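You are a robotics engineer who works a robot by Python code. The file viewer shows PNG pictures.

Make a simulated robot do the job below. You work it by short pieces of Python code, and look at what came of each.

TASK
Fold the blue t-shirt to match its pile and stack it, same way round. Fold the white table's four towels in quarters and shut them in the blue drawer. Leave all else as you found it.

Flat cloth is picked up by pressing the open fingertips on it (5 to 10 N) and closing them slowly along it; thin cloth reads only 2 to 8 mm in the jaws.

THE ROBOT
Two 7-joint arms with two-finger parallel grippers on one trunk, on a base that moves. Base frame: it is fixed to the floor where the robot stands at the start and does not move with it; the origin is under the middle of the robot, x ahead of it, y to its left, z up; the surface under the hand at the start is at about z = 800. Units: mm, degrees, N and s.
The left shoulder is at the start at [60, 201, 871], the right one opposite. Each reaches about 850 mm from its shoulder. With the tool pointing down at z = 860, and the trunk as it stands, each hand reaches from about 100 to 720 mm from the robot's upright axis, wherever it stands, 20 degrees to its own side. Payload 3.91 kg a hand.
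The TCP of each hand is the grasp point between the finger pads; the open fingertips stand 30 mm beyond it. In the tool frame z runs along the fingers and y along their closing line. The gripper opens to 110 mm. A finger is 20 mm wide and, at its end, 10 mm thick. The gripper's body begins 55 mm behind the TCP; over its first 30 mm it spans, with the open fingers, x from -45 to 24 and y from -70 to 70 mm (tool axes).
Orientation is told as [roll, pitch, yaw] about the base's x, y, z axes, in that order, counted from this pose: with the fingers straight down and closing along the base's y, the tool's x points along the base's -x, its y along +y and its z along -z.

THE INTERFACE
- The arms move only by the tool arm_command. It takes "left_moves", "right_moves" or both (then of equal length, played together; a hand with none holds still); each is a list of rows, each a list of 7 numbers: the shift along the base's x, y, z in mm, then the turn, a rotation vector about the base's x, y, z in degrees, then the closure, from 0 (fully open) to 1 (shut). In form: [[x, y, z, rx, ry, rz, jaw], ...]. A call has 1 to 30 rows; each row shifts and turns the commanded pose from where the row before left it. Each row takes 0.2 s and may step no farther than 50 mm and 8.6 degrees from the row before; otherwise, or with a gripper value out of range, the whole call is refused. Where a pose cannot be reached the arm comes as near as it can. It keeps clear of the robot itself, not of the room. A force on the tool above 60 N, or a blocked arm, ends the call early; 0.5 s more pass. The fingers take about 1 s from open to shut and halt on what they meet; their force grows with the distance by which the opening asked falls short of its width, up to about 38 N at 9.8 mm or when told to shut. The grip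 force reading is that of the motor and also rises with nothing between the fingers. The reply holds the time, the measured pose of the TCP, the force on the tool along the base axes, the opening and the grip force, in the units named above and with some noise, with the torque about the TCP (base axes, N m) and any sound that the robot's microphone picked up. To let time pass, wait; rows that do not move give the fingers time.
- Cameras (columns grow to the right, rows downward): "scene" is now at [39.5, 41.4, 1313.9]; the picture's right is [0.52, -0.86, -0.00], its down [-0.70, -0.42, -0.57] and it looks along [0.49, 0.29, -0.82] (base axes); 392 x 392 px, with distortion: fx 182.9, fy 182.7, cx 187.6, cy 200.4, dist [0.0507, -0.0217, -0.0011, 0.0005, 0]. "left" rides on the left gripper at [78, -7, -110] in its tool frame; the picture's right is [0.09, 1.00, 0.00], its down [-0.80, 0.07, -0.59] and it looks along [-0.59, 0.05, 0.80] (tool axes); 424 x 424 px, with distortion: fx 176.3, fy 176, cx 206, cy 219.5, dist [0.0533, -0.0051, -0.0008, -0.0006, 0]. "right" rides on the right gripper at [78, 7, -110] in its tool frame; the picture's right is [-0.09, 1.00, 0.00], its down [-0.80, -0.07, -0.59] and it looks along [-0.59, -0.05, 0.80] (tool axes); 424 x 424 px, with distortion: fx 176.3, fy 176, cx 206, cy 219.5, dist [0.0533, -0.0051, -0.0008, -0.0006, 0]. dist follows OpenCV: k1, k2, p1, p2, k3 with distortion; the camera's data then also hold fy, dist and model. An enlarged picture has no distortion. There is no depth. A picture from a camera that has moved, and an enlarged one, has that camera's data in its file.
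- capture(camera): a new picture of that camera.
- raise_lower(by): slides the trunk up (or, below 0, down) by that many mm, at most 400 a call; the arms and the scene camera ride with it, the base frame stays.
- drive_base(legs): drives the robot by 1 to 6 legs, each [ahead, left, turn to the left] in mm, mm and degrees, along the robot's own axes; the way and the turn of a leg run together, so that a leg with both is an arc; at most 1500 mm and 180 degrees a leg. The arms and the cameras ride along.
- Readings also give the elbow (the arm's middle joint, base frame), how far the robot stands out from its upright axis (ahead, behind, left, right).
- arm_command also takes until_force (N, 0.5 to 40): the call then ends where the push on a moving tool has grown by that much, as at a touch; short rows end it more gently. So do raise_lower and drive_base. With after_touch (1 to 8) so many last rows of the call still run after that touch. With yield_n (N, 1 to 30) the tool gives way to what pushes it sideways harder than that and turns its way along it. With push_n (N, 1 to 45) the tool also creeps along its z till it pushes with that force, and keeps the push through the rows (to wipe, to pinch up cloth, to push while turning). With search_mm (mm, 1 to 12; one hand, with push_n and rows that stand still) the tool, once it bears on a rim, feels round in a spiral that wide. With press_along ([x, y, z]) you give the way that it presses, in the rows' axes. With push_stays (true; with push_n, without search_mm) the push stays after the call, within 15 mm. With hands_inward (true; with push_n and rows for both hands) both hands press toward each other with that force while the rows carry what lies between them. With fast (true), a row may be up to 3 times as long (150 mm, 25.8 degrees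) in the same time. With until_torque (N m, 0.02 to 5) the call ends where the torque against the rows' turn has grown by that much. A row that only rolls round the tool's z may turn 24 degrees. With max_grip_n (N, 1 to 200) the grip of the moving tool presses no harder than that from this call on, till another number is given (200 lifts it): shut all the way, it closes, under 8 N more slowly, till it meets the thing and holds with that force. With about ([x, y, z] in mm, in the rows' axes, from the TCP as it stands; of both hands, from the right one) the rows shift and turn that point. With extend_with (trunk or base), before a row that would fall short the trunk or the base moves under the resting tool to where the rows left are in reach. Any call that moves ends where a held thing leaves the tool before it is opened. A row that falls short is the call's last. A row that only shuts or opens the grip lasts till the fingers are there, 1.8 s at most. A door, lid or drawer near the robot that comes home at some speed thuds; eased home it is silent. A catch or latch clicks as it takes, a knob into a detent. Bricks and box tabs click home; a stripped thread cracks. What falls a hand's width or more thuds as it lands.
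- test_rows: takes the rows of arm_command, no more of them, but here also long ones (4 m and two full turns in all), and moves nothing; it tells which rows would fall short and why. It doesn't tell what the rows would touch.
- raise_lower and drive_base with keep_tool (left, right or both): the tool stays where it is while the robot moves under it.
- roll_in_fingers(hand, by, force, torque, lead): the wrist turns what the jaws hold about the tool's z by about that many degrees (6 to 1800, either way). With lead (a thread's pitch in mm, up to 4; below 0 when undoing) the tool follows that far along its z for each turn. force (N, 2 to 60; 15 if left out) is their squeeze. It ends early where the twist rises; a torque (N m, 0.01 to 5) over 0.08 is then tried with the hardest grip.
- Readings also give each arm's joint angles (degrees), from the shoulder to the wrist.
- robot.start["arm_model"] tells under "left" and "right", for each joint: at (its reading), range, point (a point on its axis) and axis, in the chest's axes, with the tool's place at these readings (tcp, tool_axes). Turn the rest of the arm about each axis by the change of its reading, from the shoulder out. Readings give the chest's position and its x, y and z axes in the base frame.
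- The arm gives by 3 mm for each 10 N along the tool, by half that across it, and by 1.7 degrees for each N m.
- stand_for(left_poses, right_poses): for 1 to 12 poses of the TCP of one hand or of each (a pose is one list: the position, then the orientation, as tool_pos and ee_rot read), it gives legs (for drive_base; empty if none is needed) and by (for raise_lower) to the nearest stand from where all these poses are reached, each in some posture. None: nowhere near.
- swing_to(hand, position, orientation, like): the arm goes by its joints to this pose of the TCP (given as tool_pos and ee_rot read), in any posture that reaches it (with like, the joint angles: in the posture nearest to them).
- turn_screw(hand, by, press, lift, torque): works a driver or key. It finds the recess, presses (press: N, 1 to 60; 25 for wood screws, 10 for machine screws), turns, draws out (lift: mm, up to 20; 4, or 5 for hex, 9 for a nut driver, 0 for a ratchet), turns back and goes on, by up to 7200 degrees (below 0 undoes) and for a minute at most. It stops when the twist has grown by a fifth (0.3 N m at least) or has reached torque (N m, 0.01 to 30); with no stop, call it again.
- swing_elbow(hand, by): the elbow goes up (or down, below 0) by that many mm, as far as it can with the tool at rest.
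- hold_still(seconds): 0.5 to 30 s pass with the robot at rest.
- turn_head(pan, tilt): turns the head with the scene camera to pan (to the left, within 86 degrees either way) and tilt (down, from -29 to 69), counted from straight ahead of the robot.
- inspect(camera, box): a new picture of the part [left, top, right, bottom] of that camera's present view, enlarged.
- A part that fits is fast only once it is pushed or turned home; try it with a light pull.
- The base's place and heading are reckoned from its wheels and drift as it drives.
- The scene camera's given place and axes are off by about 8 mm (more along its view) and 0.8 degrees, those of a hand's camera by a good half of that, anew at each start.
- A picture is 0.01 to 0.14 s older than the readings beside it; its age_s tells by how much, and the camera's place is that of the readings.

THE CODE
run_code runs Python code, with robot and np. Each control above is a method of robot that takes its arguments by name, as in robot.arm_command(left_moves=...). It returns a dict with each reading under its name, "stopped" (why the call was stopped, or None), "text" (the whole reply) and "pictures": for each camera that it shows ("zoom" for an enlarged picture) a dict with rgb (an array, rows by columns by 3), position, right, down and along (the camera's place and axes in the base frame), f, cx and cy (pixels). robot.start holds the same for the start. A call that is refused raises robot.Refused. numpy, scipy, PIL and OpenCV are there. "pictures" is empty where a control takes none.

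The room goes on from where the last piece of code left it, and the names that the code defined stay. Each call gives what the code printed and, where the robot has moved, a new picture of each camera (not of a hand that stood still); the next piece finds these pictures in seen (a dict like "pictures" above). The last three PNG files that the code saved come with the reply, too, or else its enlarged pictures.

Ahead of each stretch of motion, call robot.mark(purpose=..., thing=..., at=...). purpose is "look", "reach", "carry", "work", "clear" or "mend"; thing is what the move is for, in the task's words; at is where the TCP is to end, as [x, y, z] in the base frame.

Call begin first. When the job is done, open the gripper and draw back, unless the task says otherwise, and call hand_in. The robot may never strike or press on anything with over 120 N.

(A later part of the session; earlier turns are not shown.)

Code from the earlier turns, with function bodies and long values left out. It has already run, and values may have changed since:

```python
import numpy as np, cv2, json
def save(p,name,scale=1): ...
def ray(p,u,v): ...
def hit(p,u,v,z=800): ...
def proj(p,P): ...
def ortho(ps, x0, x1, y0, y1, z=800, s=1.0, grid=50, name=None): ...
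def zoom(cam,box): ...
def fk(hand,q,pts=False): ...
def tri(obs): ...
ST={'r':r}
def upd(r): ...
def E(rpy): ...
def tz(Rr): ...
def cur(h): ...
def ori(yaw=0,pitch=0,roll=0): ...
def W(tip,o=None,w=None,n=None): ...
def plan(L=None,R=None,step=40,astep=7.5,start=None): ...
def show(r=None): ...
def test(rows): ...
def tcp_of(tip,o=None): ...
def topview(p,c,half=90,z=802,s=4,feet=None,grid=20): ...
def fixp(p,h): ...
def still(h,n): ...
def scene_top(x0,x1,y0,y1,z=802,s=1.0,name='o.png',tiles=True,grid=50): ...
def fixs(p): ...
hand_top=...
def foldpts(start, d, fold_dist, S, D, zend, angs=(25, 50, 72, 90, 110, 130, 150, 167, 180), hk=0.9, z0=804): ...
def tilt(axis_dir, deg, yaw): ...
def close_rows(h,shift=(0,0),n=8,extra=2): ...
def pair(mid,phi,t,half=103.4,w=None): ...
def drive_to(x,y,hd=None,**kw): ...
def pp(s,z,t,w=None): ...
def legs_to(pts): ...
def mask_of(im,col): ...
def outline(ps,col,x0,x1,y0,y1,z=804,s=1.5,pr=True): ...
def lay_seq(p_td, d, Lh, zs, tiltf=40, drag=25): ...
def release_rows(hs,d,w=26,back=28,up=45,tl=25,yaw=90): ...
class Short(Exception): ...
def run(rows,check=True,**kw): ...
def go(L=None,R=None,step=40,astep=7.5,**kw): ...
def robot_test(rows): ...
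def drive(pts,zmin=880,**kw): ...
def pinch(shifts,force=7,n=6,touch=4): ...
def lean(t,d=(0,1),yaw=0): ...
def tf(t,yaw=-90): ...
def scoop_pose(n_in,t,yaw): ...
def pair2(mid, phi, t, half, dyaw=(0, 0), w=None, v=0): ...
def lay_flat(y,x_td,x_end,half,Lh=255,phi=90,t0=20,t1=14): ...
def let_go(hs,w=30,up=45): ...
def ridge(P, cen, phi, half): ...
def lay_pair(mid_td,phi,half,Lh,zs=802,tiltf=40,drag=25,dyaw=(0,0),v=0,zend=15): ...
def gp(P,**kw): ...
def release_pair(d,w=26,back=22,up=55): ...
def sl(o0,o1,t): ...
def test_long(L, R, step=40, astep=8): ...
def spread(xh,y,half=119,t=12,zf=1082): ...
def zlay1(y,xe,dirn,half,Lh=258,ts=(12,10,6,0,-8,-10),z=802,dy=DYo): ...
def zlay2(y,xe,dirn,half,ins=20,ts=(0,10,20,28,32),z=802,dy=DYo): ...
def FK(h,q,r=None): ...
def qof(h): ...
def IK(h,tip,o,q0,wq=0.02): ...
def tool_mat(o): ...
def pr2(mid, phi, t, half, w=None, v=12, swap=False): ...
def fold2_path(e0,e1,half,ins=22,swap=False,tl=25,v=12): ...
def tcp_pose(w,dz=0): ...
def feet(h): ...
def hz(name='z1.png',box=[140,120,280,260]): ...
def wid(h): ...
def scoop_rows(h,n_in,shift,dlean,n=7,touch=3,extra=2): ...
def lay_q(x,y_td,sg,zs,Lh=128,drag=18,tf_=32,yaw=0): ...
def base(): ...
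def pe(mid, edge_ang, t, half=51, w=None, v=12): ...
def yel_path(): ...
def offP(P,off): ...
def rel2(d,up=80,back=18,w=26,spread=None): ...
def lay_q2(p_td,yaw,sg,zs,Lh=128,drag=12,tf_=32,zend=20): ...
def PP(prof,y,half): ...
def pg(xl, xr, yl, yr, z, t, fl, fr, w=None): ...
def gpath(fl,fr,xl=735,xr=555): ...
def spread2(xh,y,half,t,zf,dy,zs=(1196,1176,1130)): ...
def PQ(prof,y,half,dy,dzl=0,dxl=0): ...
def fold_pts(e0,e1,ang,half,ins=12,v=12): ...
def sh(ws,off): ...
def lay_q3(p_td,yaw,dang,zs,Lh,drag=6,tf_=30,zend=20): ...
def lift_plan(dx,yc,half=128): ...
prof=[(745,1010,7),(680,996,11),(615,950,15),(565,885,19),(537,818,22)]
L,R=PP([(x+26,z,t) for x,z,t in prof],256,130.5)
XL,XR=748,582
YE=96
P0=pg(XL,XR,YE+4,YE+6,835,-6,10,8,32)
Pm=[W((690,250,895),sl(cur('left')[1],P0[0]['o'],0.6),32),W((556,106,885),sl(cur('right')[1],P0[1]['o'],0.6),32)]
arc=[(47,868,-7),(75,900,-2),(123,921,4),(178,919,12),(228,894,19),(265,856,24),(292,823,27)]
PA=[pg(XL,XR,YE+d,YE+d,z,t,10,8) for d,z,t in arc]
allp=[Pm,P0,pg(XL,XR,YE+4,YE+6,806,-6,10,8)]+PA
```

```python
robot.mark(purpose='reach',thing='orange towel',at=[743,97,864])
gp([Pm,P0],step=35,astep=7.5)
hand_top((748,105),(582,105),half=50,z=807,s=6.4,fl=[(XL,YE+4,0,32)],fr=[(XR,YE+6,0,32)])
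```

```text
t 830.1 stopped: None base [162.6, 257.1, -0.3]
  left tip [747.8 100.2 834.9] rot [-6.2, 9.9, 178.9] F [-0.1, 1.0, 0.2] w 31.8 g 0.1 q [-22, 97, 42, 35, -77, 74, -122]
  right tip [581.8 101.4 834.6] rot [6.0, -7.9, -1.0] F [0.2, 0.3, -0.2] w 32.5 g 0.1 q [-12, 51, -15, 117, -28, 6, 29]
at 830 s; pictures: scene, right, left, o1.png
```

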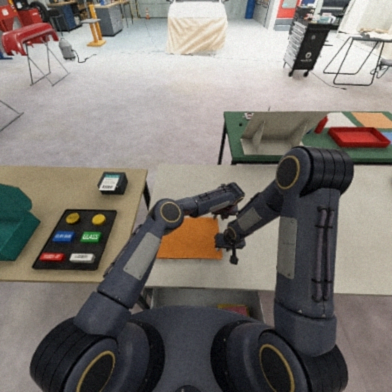

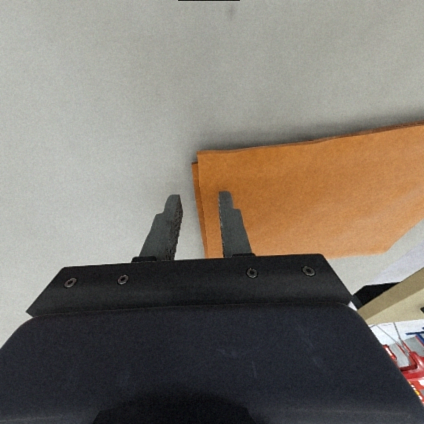

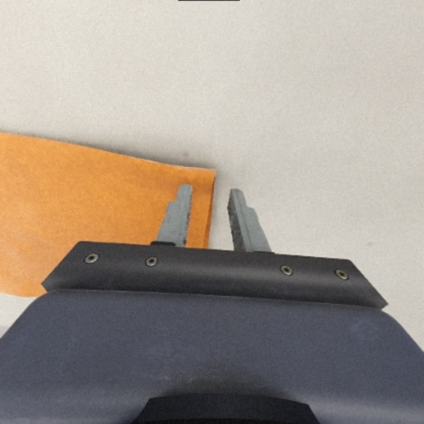

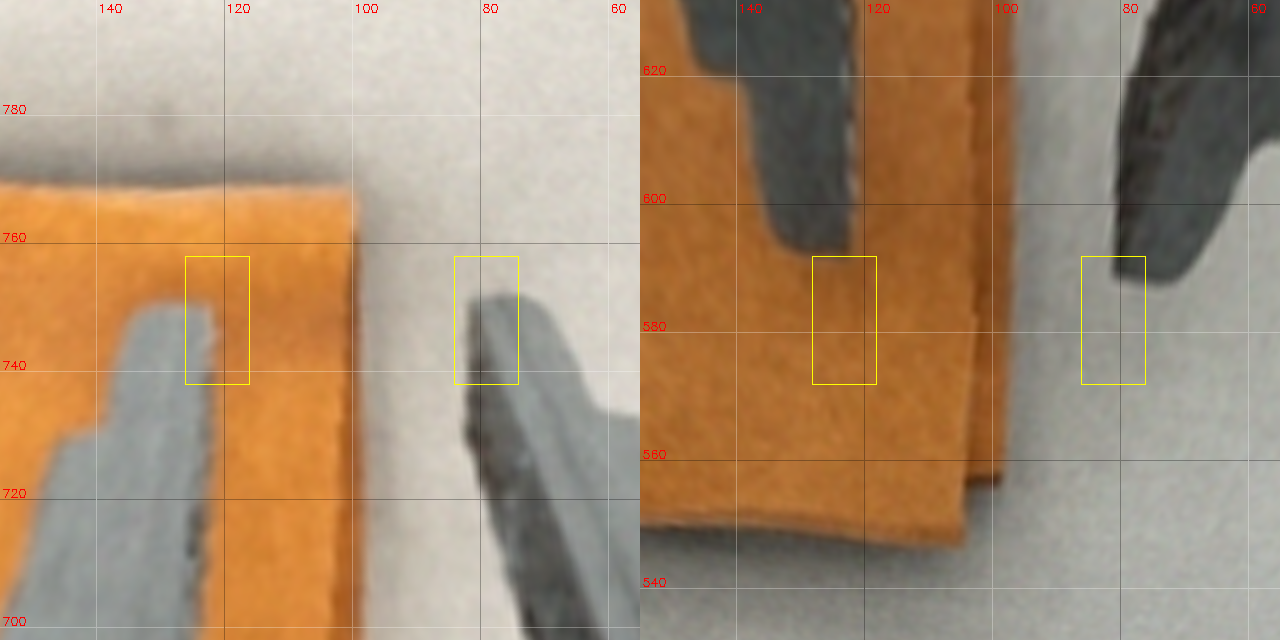

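```python
XL,XR=747,579
gp([pg(XL,XR,102.5,102.5,810,-6,10,8,32)],step=14)
r=run({h:scoop_rows(h,(0,1),12,6,n=6,touch=4,extra=1) for h in ('left','right')},push_n=7);show(r)
hz('z1.png',[140,120,280,260])
```

```text
t 831.1 stopped: None base [162.6, 257.1, -0.3]
  left tip [747.  103.3 809.8] rot [-6.3, 9.8, 178.9] F [0.1, 0.9, 1.5] w 31.8 g 0.1 q [-22, 100, 41, 34, -77, 71, -122]
  right tip [578.3 103.3 810.2] rot [6.0, -7.9, -1.0] F [0.5, -0.4, -0.1] w 32.5 g 0.0 q [-13, 56, -17, 117, -27, 2, 30]
t 833.8 stopped: None base [162.6, 257.1, -0.3]
  left tip [748.1 114.4 806.2] rot [-12.2, 9.9, 178.3] F [-1.4, -0.6, 7.1] w 7.8 g 8.2 q [-25, 102, 39, 27, -77, 76, -125]
  right tip [580.1 115.4 806.4] rot [12.2, -8.3, -1.8] F [1.3, -1.3, 7.2] w 7.5 g 8.0 q [-4, 55, -9, 116, -29, 0, 27]
at 834 s; pictures: scene, right, left, z1.png
```

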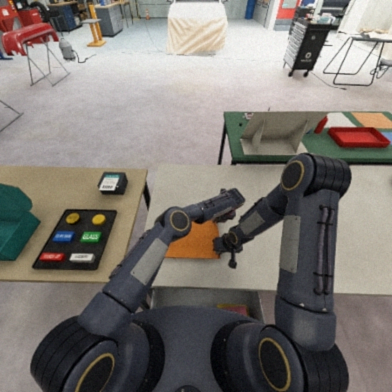

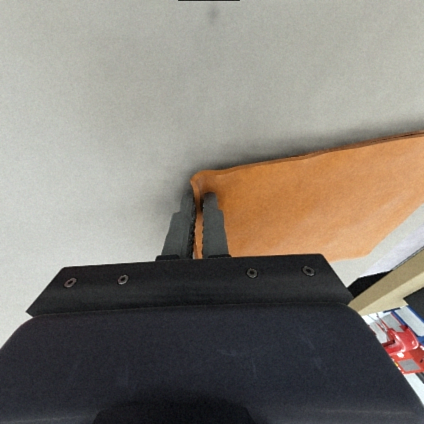

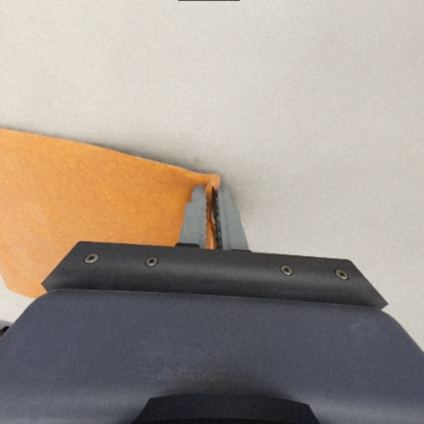

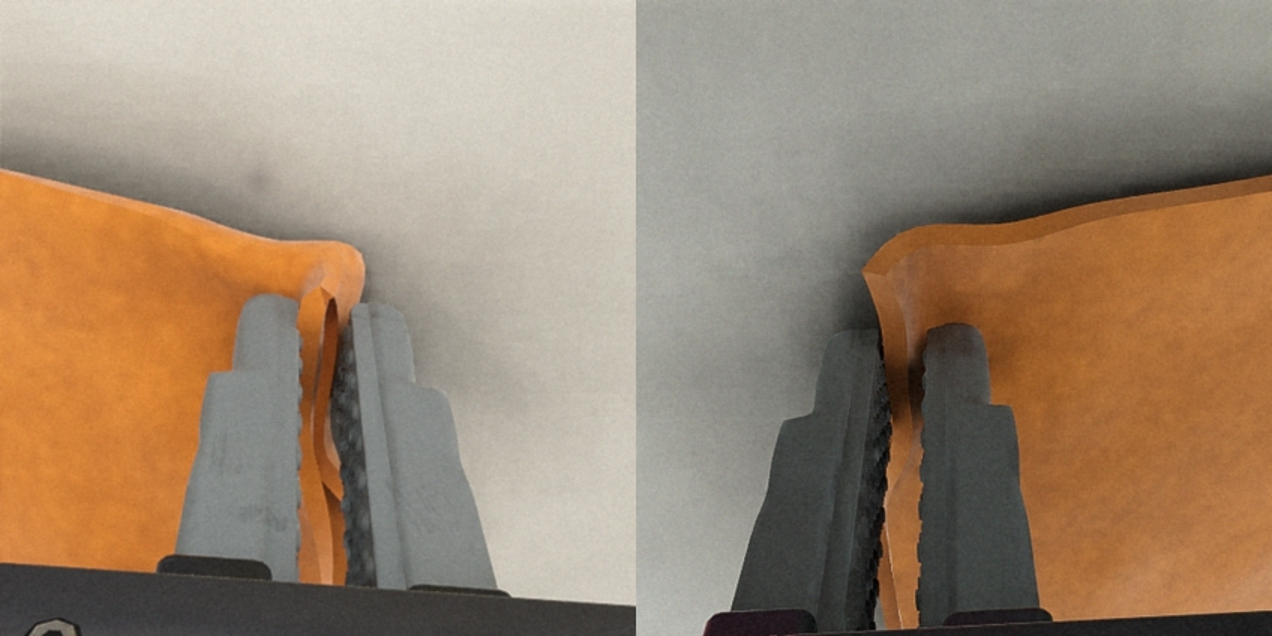

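```python
robot.mark(purpose='work',thing='orange towel',at=[742,403,850])
r=run({h:still(h,2) for h in ('left','right')});show(r)
YE=97
gp([pg(XL,XR,YE+24,YE+24,832,-10,10,8)],step=14)
hz('z1.png',[140,120,280,260])
save(zoom('scene',[150,180,270,300]),'z2.png',2)
```

```text
t 834.3 stopped: None base [162.6, 257.1, -0.3]
  left tip [748.1 114.5 806.2] rot [-12.2, 9.8, 178.3] F [-1.0, -0.6, 7.1] w 7.8 g 7.8 q [-25, 102, 39, 27, -77, 76, -125]
  right tip [580.1 115.4 806.4] rot [12.2, -8.3, -1.8] F [1.3, -1.4, 7.5] w 7.5 g 8.0 q [-4, 55, -9, 116, -29, 0, 27]
t 835.3 stopped: None base [162.6, 257.1, -0.3]
  left tip [746.9 122.1 829.6] rot [-10.0, 9.8, 178.1] F [-0.3, 0.9, 0.0] w 4.5 g 38.4 q [-21, 96, 39, 37, -77, 75, -122]
  right tip [577.7 120.9 829.6] rot [10.0, -7.7, -1.1] F [0.7, -0.3, -0.3] w 6.5 g 4.7 q [-9, 52, -11, 118, -28, 4, 29]
at 836 s; pictures: scene, right, left, z1.png, z2.png
```

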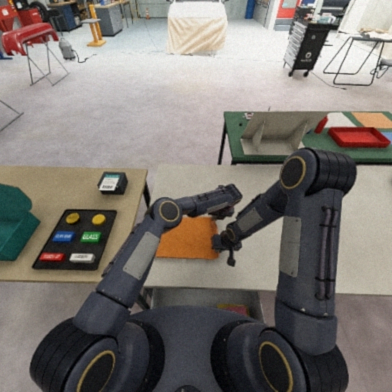

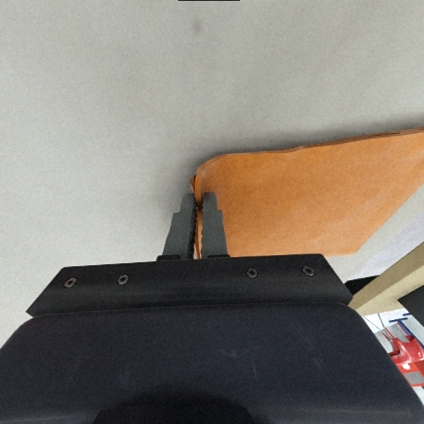

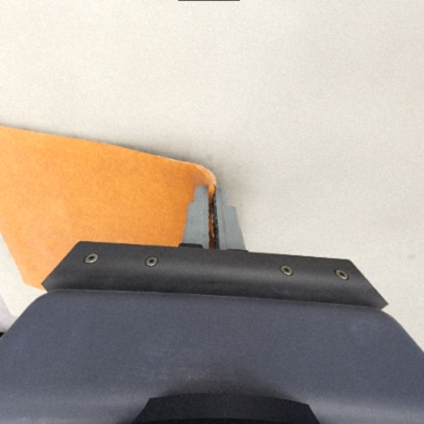

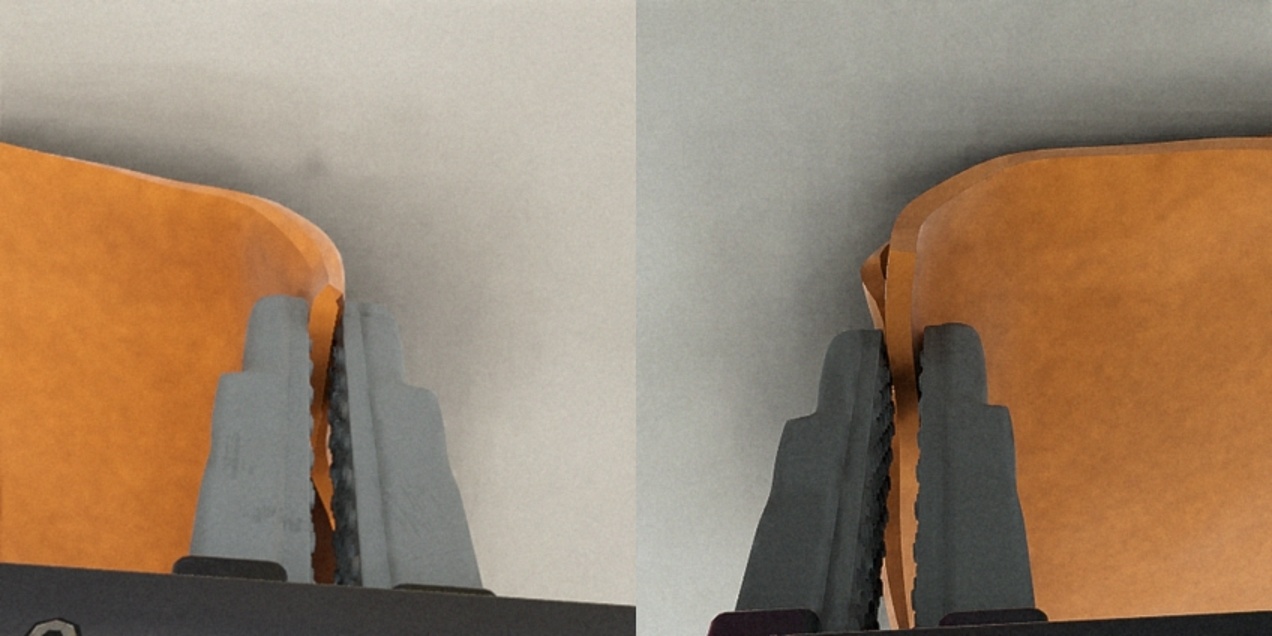

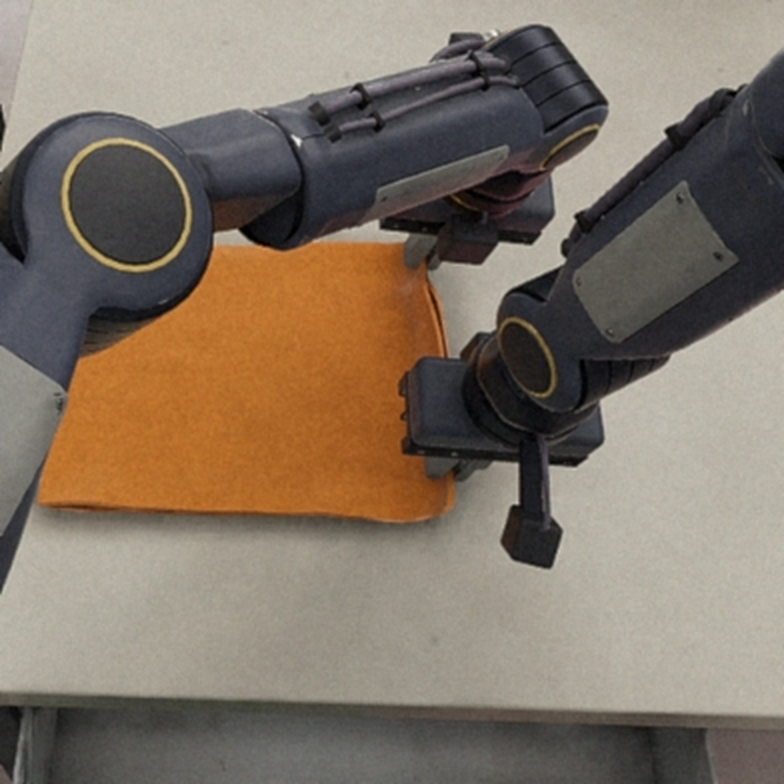

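```python
arc=[(47,868,-7),(75,900,-2),(123,921,4),(178,919,12),(228,894,19),(265,856,24)]
gp([pg(XL+1,XR,YE+d,YE+d,z,t,10,8) for d,z,t in arc],step=26,astep=6)
hand_top((745,370),(585,370),half=65,z=808,s=4.9)
hz('z1.png',[120,100,300,280])
```

```text
t 840.1 stopped: None base [162.6, 257.1, -0.3]
  left tip [747.8 361.5 855.5] rot [24.1, 9.0, -176.0] F [-0.5, 0.8, 0.4] w 4.2 g 37.5 q [34, 74, 53, 82, -70, 47, -141]
  right tip [580.1 362.4 855.3] rot [-24.4, -7.3, 3.2] F [0.0, -0.5, -1.4] w 3.5 g 37.9 q [-59, 81, -18, 73, -18, 58, 61]
at 841 s; pictures: scene, right, left, o1.png, z1.png
```

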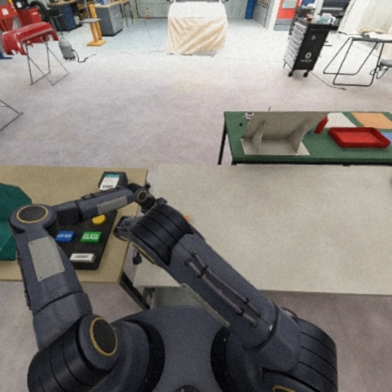

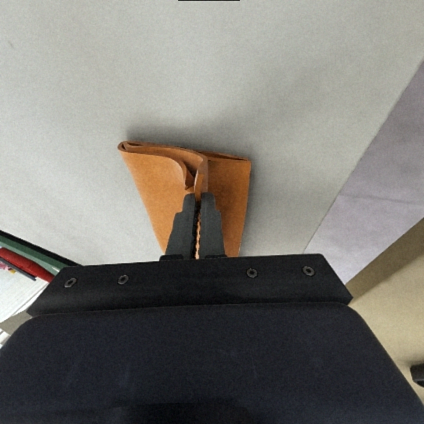

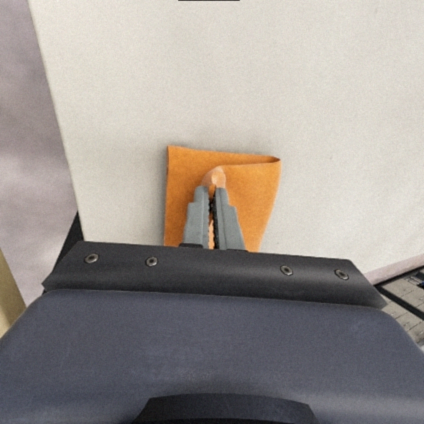

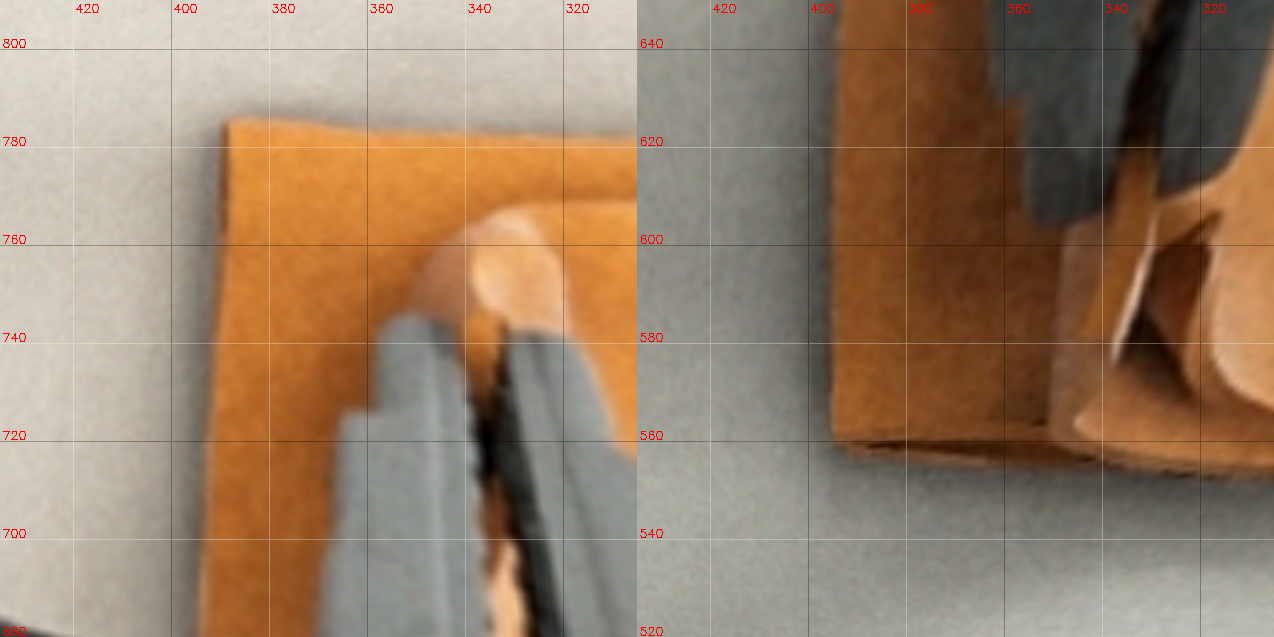

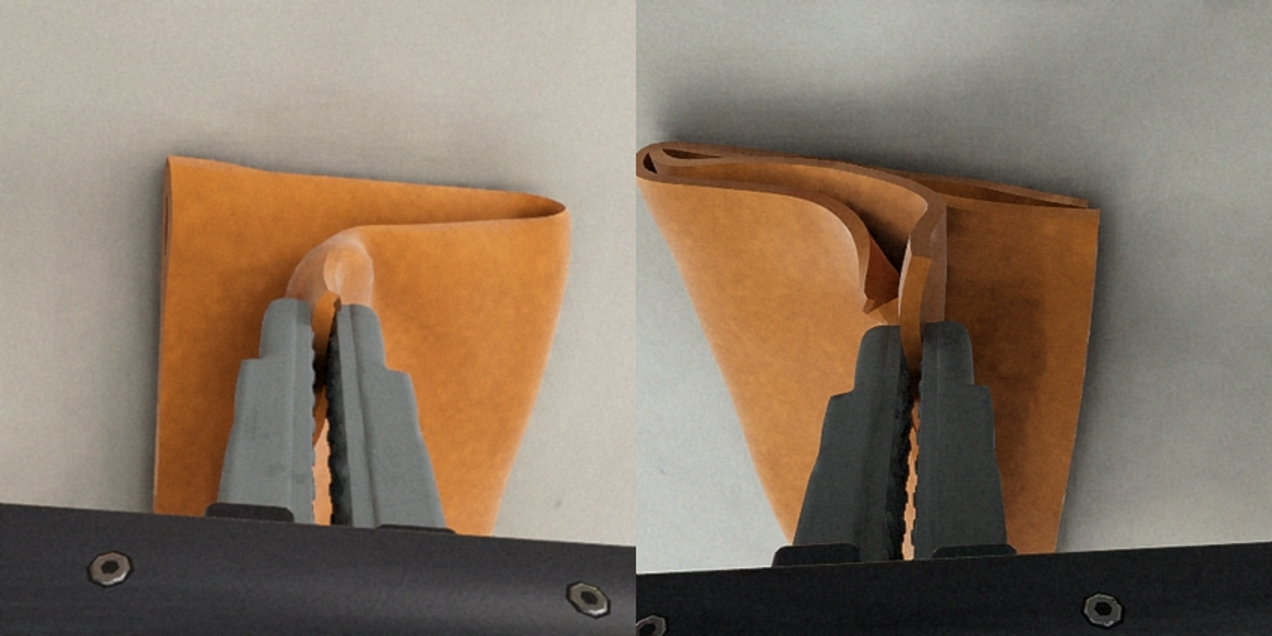

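```python
gp([pg(756,584,379,384,824,27,10,8)],step=16,astep=6)
hand_top((750,370),(585,370),half=65,z=812,s=4.9)
hz('z1.png',[120,100,300,280])
```

```text
t 841.6 stopped: None base [162.6, 257.1, -0.3]
  left tip [755.4 379.  824.6] rot [27.2, 8.9, -175.5] F [-1.6, 0.8, 1.6] w 4.2 g 38.2 q [38, 79, 54, 78, -68, 46, -149]
  right tip [584.  384.  825.5] rot [-27.2, -7.2, 3.5] F [0.9, -1.0, 0.2] w 3.5 g 37.8 q [-59, 89, -18, 62, -17, 64, 62]
at 842 s; pictures: scene, right, left, o1.png, z1.png
```

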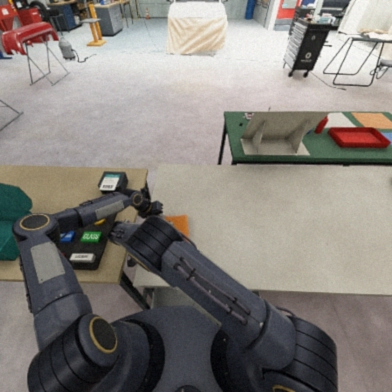

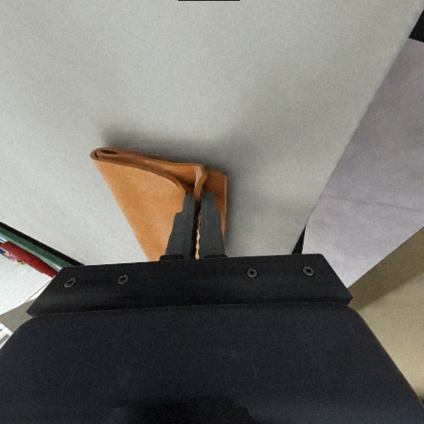

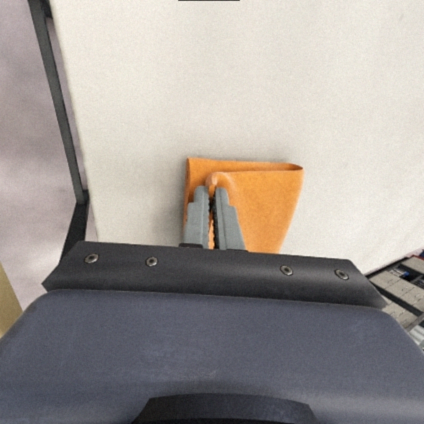

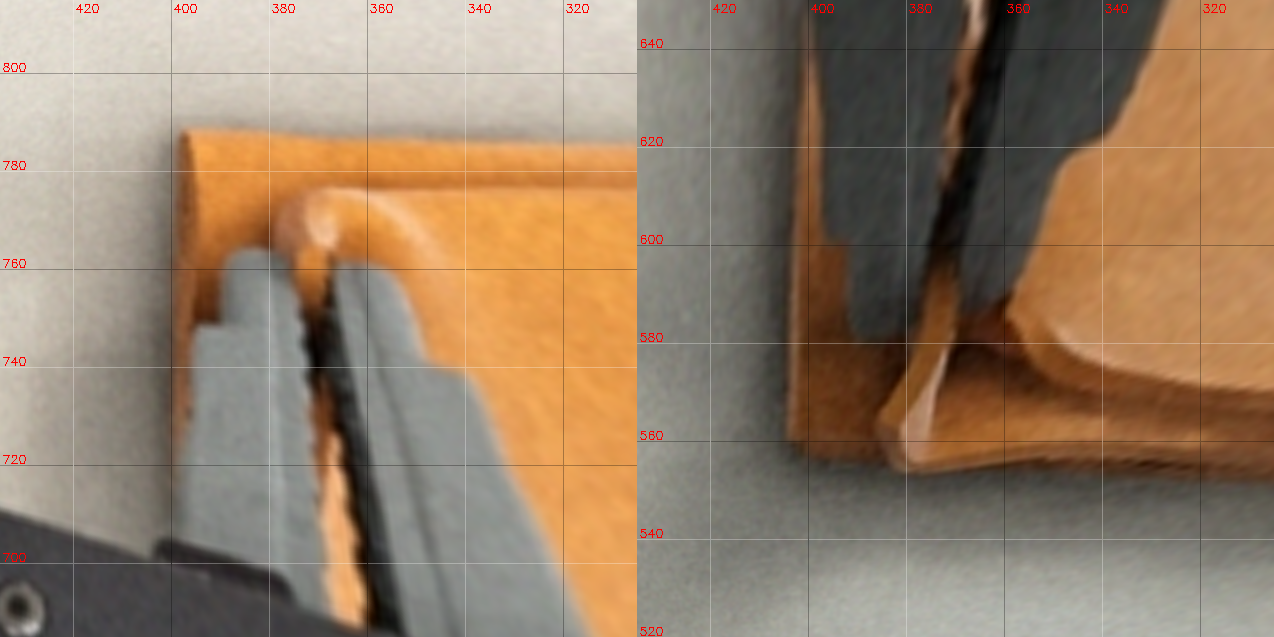

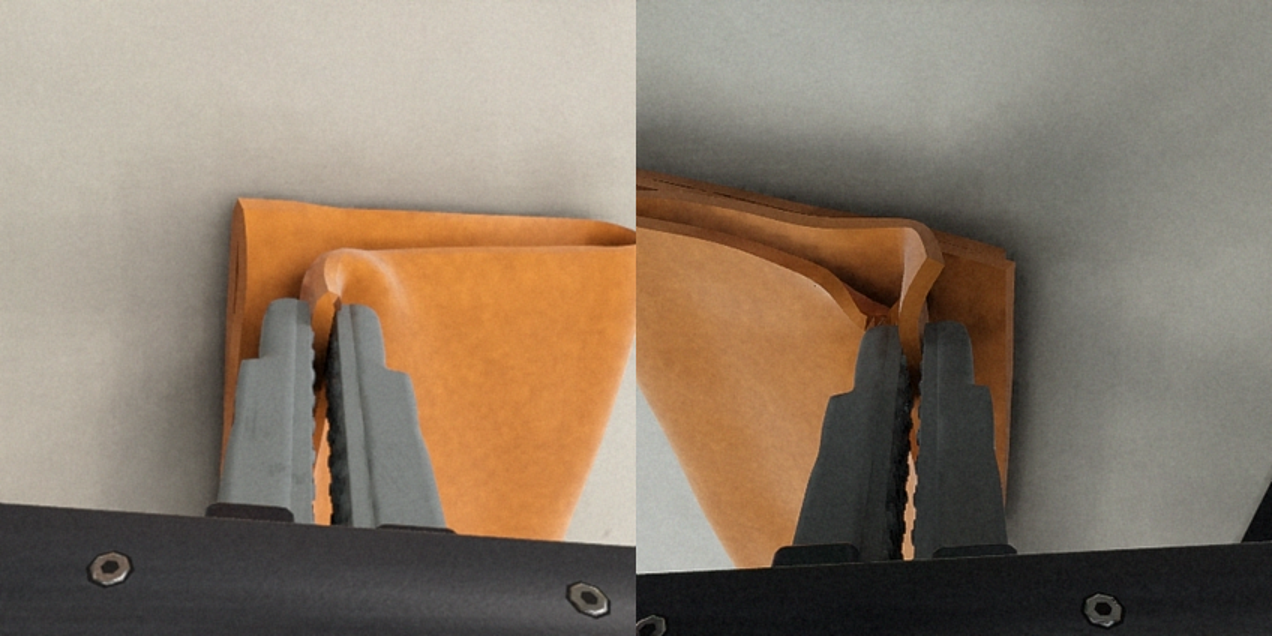

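```python
gp([pg(761,588,385,390,823,27,10,8)],step=16,astep=6)
robot.mark(purpose='clear',thing='orange towel',at=[765,410,933])
go(*rel2((0,1)),step=30,astep=7)
hand_top((735,330),(610,330),half=95,z=812,s=3.3)
hz('z1.png',[100,60,340,300])
```

```text
t 842.3 stopped: None base [162.6, 257.1, -0.3]
  left tip [760.5 385.6 822.2] rot [27.7, 8.7, -175.5] F [-2.6, 0.8, 2.0] w 4.2 g 37.9 q [38, 79, 54, 76, -67, 47, -151]
  right tip [588.4 389.5 822.7] rot [-27.4, -7.1, 3.6] F [0.8, -0.2, 1.3] w 3.5 g 37.9 q [-58, 91, -18, 59, -17, 65, 61]
t 845.1 stopped: None base [162.6, 257.1, -0.3]
  left tip [768.9 406.9 901.3] rot [5.4, 10.1, -179.0] F [0.0, 0.8, 0.2] w 30.2 g 0.2 q [24, 66, 48, 78, -73, 60, -137]
  right tip [579.5 412.  902.5] rot [-5.1, -8.0, 0.8] F [0.0, -0.1, -0.6] w 30.5 g 0.2 q [-56, 69, -13, 80, -14, 46, 58]
at 845 s; pictures: scene, right, left, o1.png, z1.png
```

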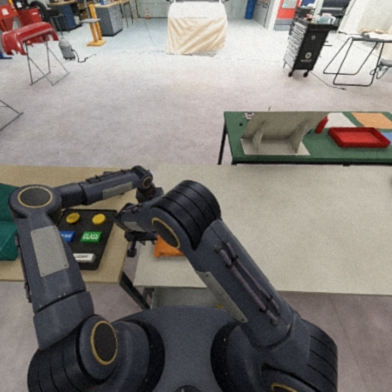

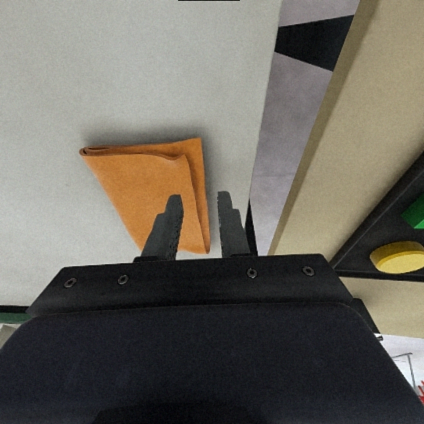

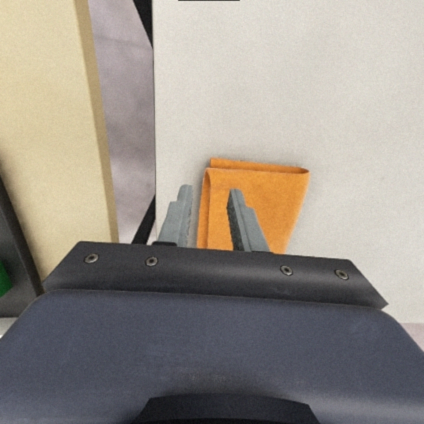

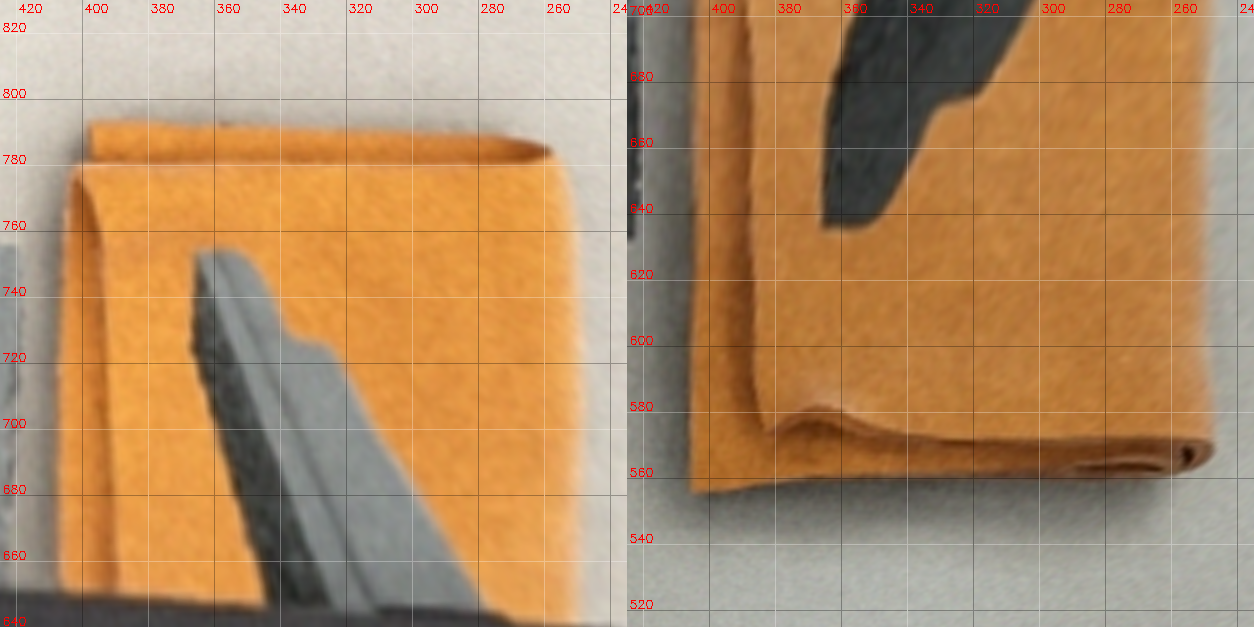

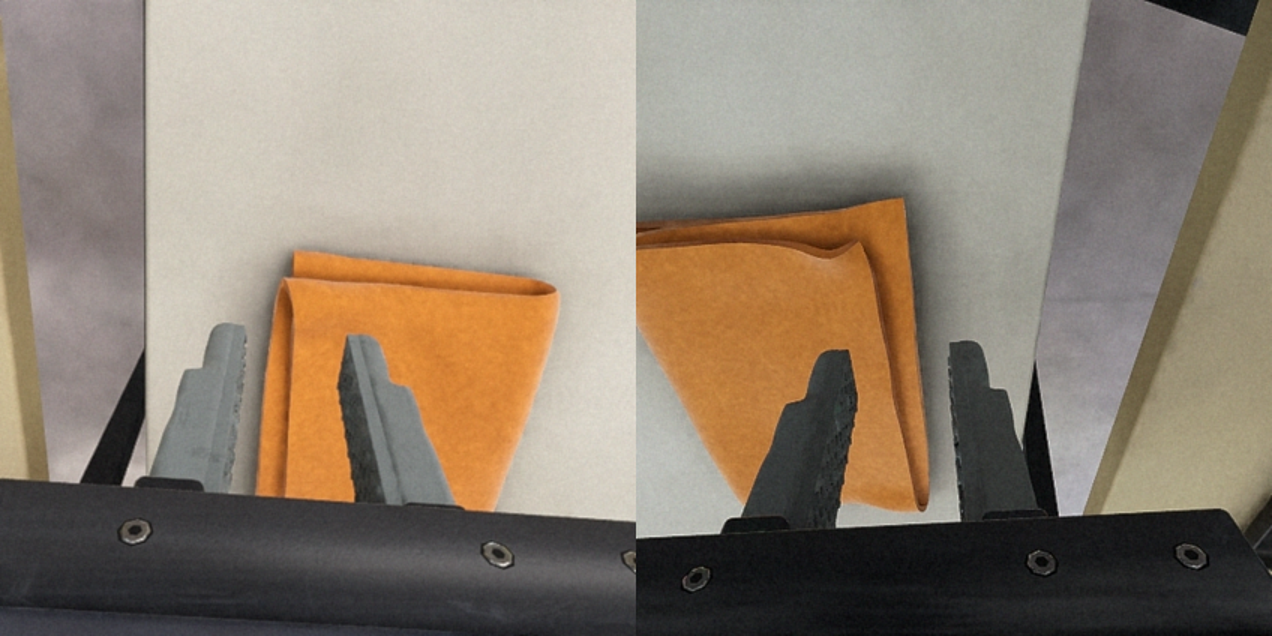

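```python
n=np.array([-1.0,0.02]);
for t in (13,10,8):
    oC=scoop_pose(n,t,-91)
    Lw=[W((790,360,885),sl(cur('left')[1],oC,0.6),48),W((786,326,845),oC,48),W((786,326,811),oC,48),W((770,326,806),scoop_pose(n,t+9,-91))]
    print(t,robot_test(plan(Lw,None,35,7.5))[:500])
    print(IK('left',np.array([770,326,806.]),scoop_pose(n,t+9,-91),np.array(qof('left'),float)))
print(robot.stand_for(left_poses=[sum(tcp_pose(W((786,326,811),scoop_pose(n,13,-91))),[]),sum(tcp_pose(W((770,326,806),scoop_pose(n,22,-91))),[])])['text'][:300])
print({k:v for k,v in ST['r'].items() if 'stand' in k or 'chest' in k or 'elbow' in k or 'trunk' in k})
```

```text
13 left hand would fall short: row 10, 11, 12, 13, 14, 15, 16 (row 10: the arm would meet the other arm; short by 11.0 mm and 7.0 degrees; no clear posture reaches the last pose from here; it does with the base 71.0 mm ahead and -71.0 to the left; it does with the tool turned by [-20.0, -21.0, 8.0] degrees about the base axes; with extend_with the robot looks for a place from which the rows are in reach)
(array([ -6., 103.,  51.,   4., -68.,  99., -77.]), np.float64(7.4), array([ 550.,  400., 1088.]))
10 left hand would fall short: row 10, 11, 12, 13, 14, 15, 16 (row 10: the arm would meet the other arm; short by 5.0 mm and 3.0 degrees; no clear posture reaches the last pose from here; it does with the base 71.0 mm ahead and -71.0 to the left; it does with the tool turned by [-20.0, -21.0, 7.0] degrees about the base axes; with extend_with the robot looks for a place from which the rows are in reach)
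(array([ -5., 102.,  50.,   7., -67.,  97., -76.]), np.float64(0.1), array([ 552.,  407., 1092.]))
8 left hand would fall short: row 11, 12, 13, 14, 15, 16 (row 11: the arm would meet the other arm; short by 10.0 mm and 7.0 degrees; no clear posture reaches the last pose from here; it does with the base 71.0 mm ahead and -71.0 to the left; it does with the tool turned by [-21.0, -21.0, 6.0] degrees about the base axes; with extend_with the robot looks for a place from which the rows are in reach)
(array([ -1.,  98.,  46.,  19., -64.,  92., -70.]), np.float64(0.0), array([ 557.,  436., 1107.]))
legs: [[0.0, 75.0, 0.0], [0.0, 0.0, -60.0]]
by: 0.0
{'left_elbow': [503.0, 622.0, 1234.0], 'right_elbow': [396.0, 258.0, 1350.0], 'trunk travel left (down, up)': [-592.0, -2.0], 'stands out': [680.0, 290.0, 450.0, 300.0], 'chest position': [162.9, 257.1, 1147.1], 'chest axes': [[1.0, -0.0072, -0.0024], [0.0072, 1.0, -0.0013], [0.0024, 0.0013, 1.0]]}
at 845 s; pictures: scene
```

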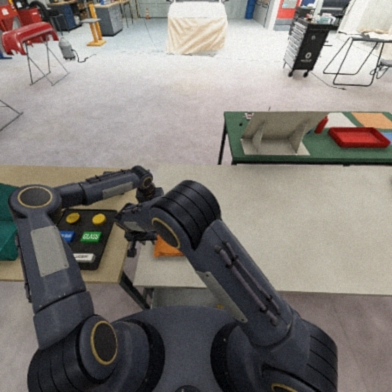

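```python
off=np.array([-5,87,0.])
oP=ori(20)
for t,dl in ((13,9),(11,8),(10,8)):
    oC=scoop_pose(n,t,-91)
    Lw=[W(np.array((785,324,900))+off,sl(cur('left')[1],oC,0.6),48),W(np.array((786,326,850))+off,oC,48),W(np.array((786,326,811))+off,oC,48),W(np.array((770,326,805))+off,scoop_pose(n,t+dl,-91))]
    Rw=[W((560,130,960),ori(10),30),W((520,-60,1000),oP,30),W((520,-60,1000),oP,30),W((520,-60,1000),oP,30)]
    print(t,robot_test(plan(Lw,Rw,40,7.5))[:400])
    print(IK('left',np.array([770,326,805.])+off,scoop_pose(n,t+dl,-91),np.array(qof('left'),float)))
```

```text
13 every row is in reach
(array([  6.,  97.,  46.,  15., -65.,  98., -79.]), np.float64(0.1), array([ 557.,  473., 1099.]))
11 every row is in reach
(array([  9.,  92.,  43.,  27., -62.,  92., -74.]), np.float64(0.0), array([ 556.,  501., 1117.]))
10 every row is in reach
(array([ 10.,  91.,  42.,  30., -62.,  90., -73.]), np.float64(0.0), array([ 556.,  508., 1122.]))
at 845 s; pictures: scene
```

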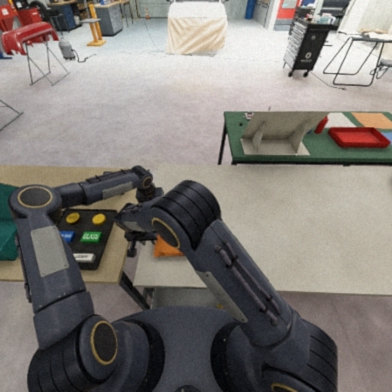

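```python
robot.mark(purpose='reach',thing='orange towel',at=[792,326,880])
drive([(167,170,0)])
oC=scoop_pose(n,12,-91)
b=np.array([*base()[:2],0])
Lw=[W((785,324,895),sl(cur('left')[1],oC,0.6),48),W((788,326,855),oC,48)]
Rw=[W(b+(400,-60,965),ori(10),30),W(b+(360,-310,1000),oP,30)]
go(Lw,Rw,step=42,astep=7.5)
hand_top((770,326),None,half=90,z=812,s=4.5,fl=[(788,326,-91,48)])
scene_top(500,860,180,480,815,2.2)
```

```text
t 846.6 stopped: None base [163.6, 166.9, -0.0]
  left tip [772.7 324.3 901.4] rot [5.4, 10.1, -178.7] F [-0.1, 1.0, 0.5] w 30.2 g 0.0 q [24, 66, 48, 78, -73, 60, -137]
  right tip [583.3 328.4 902.5] rot [-5.1, -8.1, 1.1] F [0.1, -0.3, -0.6] w 30.5 g 0.2 q [-56, 69, -13, 80, -14, 46, 58]
t 850.8 stopped: None base [163.6, 166.8, -0.0]
  left tip [788.5 326.3 858.5] rot [-12.2, 0.2, -91.1] F [0.0, -0.3, 0.0] w 48.2 g 0.2 q [8, 82, 36, 38, -55, 85, -71]
  right tip [ 523.8 -142.9 1001.9] rot [0.1, -0.2, 19.9] F [0.4, 0.1, -0.1] w 30.5 g 0.0 q [-2, 13, -18, 119, -22, 45, -20]
at 851 s; pictures: scene, right, left, o1.png, o.png
```

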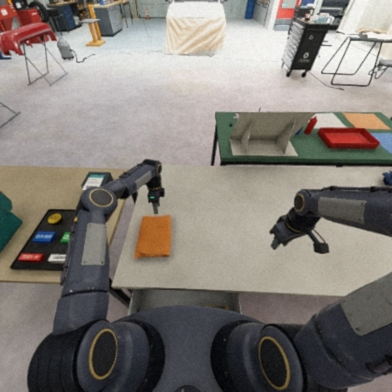

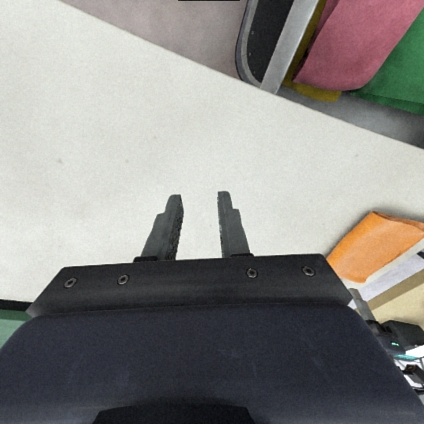

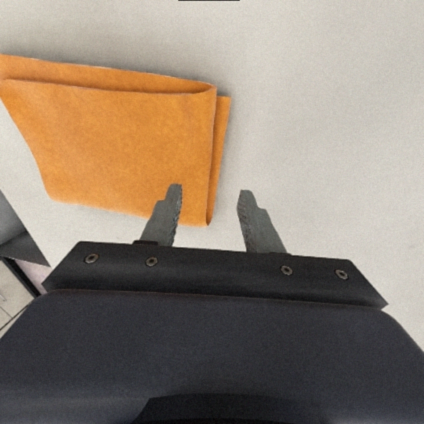

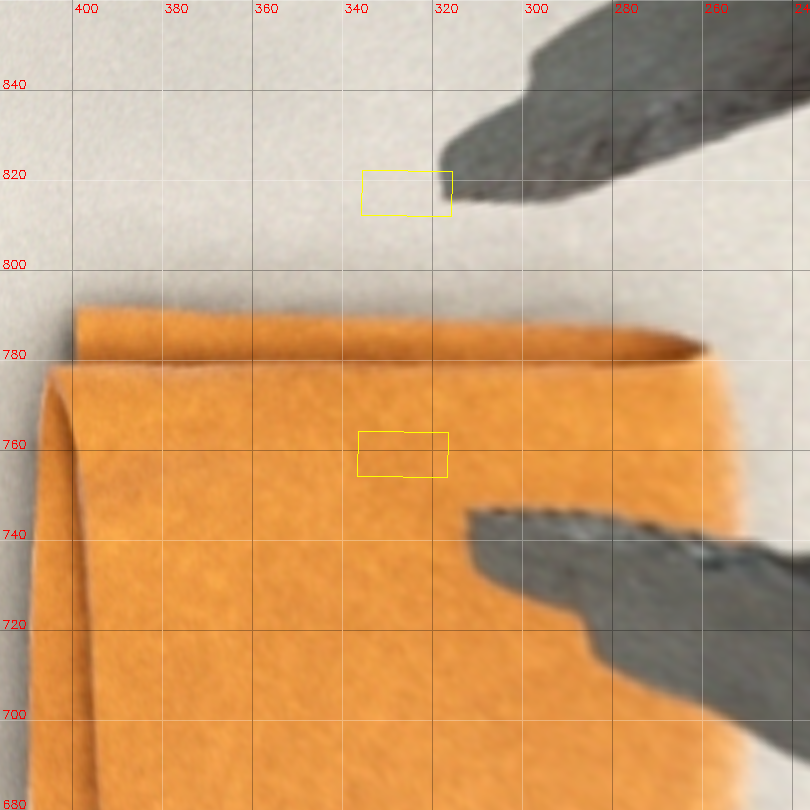

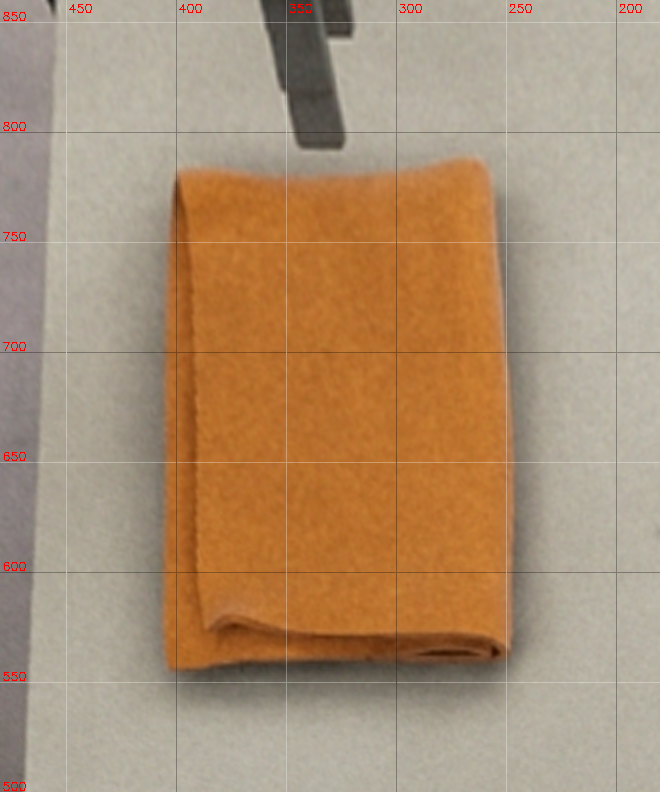

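```python
go([W((783,327,830),oC,48),W((782,327,811),oC,48)],None,step=18)
r=run({'left':scoop_rows('left',n,16,9,extra=2)},push_n=7);show(r)
p,o=cur('left')
robot.mark(purpose='carry',thing='orange towel',at=[500,357,1082])
go([W(p+[-8,0,32],scoop_pose(n,15,-91))],None,step=14)
save(zoom('left',[110,70,310,270]),'z1.png',2)
```

```text
t 852.0 stopped: None base [163.7, 166.8, -0.0]
  left tip [782.  327.7 810.6] rot [-11.9, -0.2, -91.1] F [0.2, -0.9, 1.1] w 48.2 g 0.4 q [11, 86, 36, 38, -58, 81, -70]
  right tip [ 523.8 -143.  1001.9] rot [0.1, -0.2, 19.9] F [0.6, 0.0, -0.4] w 30.5 g 0.1 q [-2, 13, -18, 119, -22, 45, -20]
t 854.6 stopped: None base [163.7, 166.8, -0.0]
  left tip [766.8 327.4 811.5] rot [-21.1, 0.0, -90.8] F [2.0, -0.3, 8.0] w 6.8 g 23.6 q [7, 92, 36, 23, -55, 94, -77]
  right tip [ 523.7 -143.  1001.8] rot [0.1, -0.2, 19.9] F [0.5, 0.0, -0.2] w 30.5 g 0.1 q [-2, 13, -18, 119, -22, 45, -20]
t 856.3 stopped: None base [163.6, 166.8, -0.0]
  left tip [757.5 327.2 839.5] rot [-14.8, 0.0, -91.1] F [0.1, -0.8, -0.1] w 4.5 g 38.0 q [12, 81, 36, 47, -56, 83, -67]
  right tip [ 523.8 -142.3 1003.2] rot [0.1, -0.2, 19.9] F [0.4, -0.5, -0.4] w 30.5 g 0.0 q [-2, 13, -18, 119, -22, 45, -20]
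at 856 s; pictures: scene, left, z1.png
```

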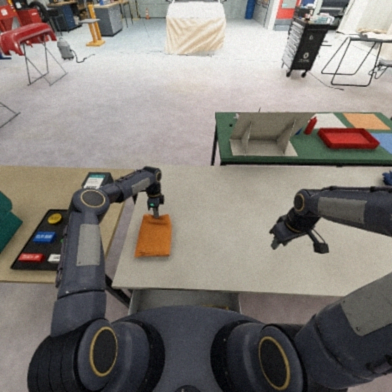

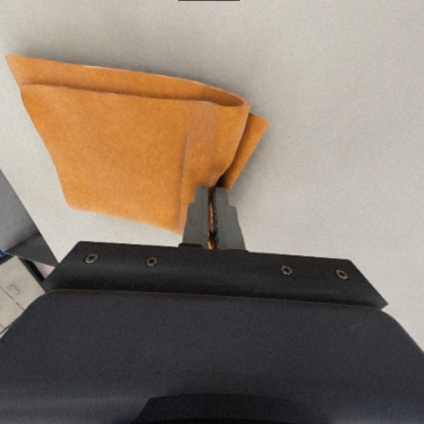

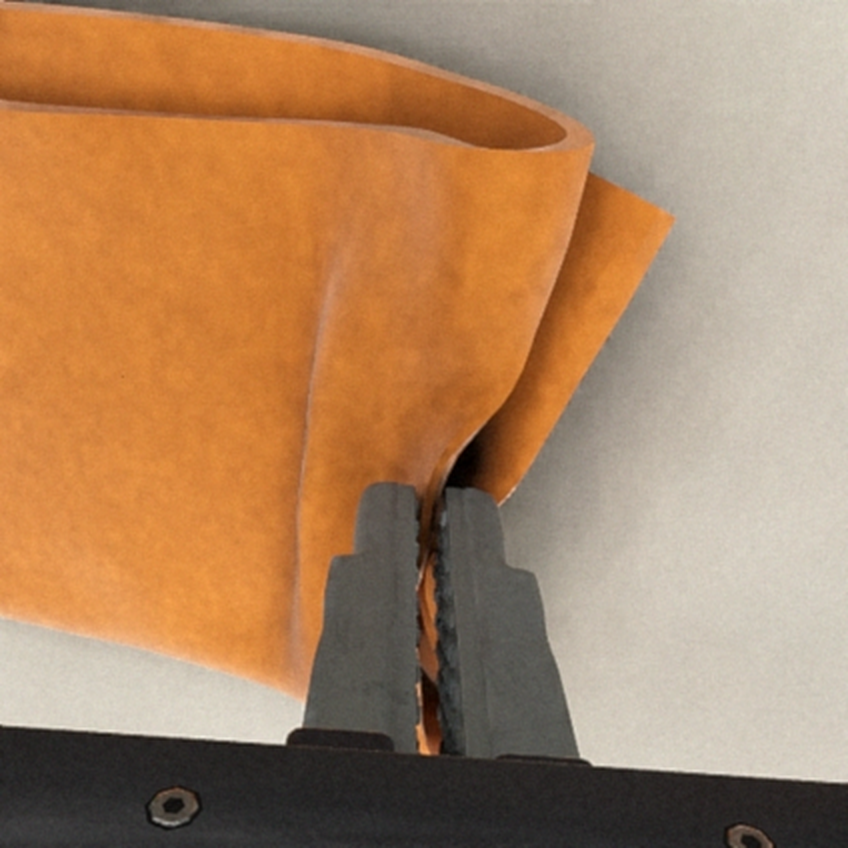

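```python
robot.mark(purpose='mend',thing='orange towel',at=[790,327,862])
o18=scoop_pose(n,17,-91)
go([W((770,327,823),o18),W((775,327,824),o18,20),W((781,327,827),o18,40),W((784,327,834),scoop_pose(n,16,-91),50)],None,step=12)
hand_top((770,326),None,half=90,z=812,s=4.5,fl=[(784,327,-91,50)])
save(zoom('left',[110,70,310,270]),'z1.png',2)
```

```text
t 857.7 stopped: None base [163.6, 166.8, -0.0]
  left tip [783.5 327.  834.6] rot [-16.0, 0.1, -91.3] F [0.1, -0.6, -0.1] w 50.0 g 0.2 q [7, 87, 36, 30, -55, 89, -74]
  right tip [ 523.6 -142.3 1003.3] rot [0.1, -0.2, 19.9] F [0.2, -0.2, -0.5] w 30.5 g 0.1 q [-2, 13, -18, 119, -22, 45, -20]
at 858 s; pictures: scene, left, o1.png, z1.png
```

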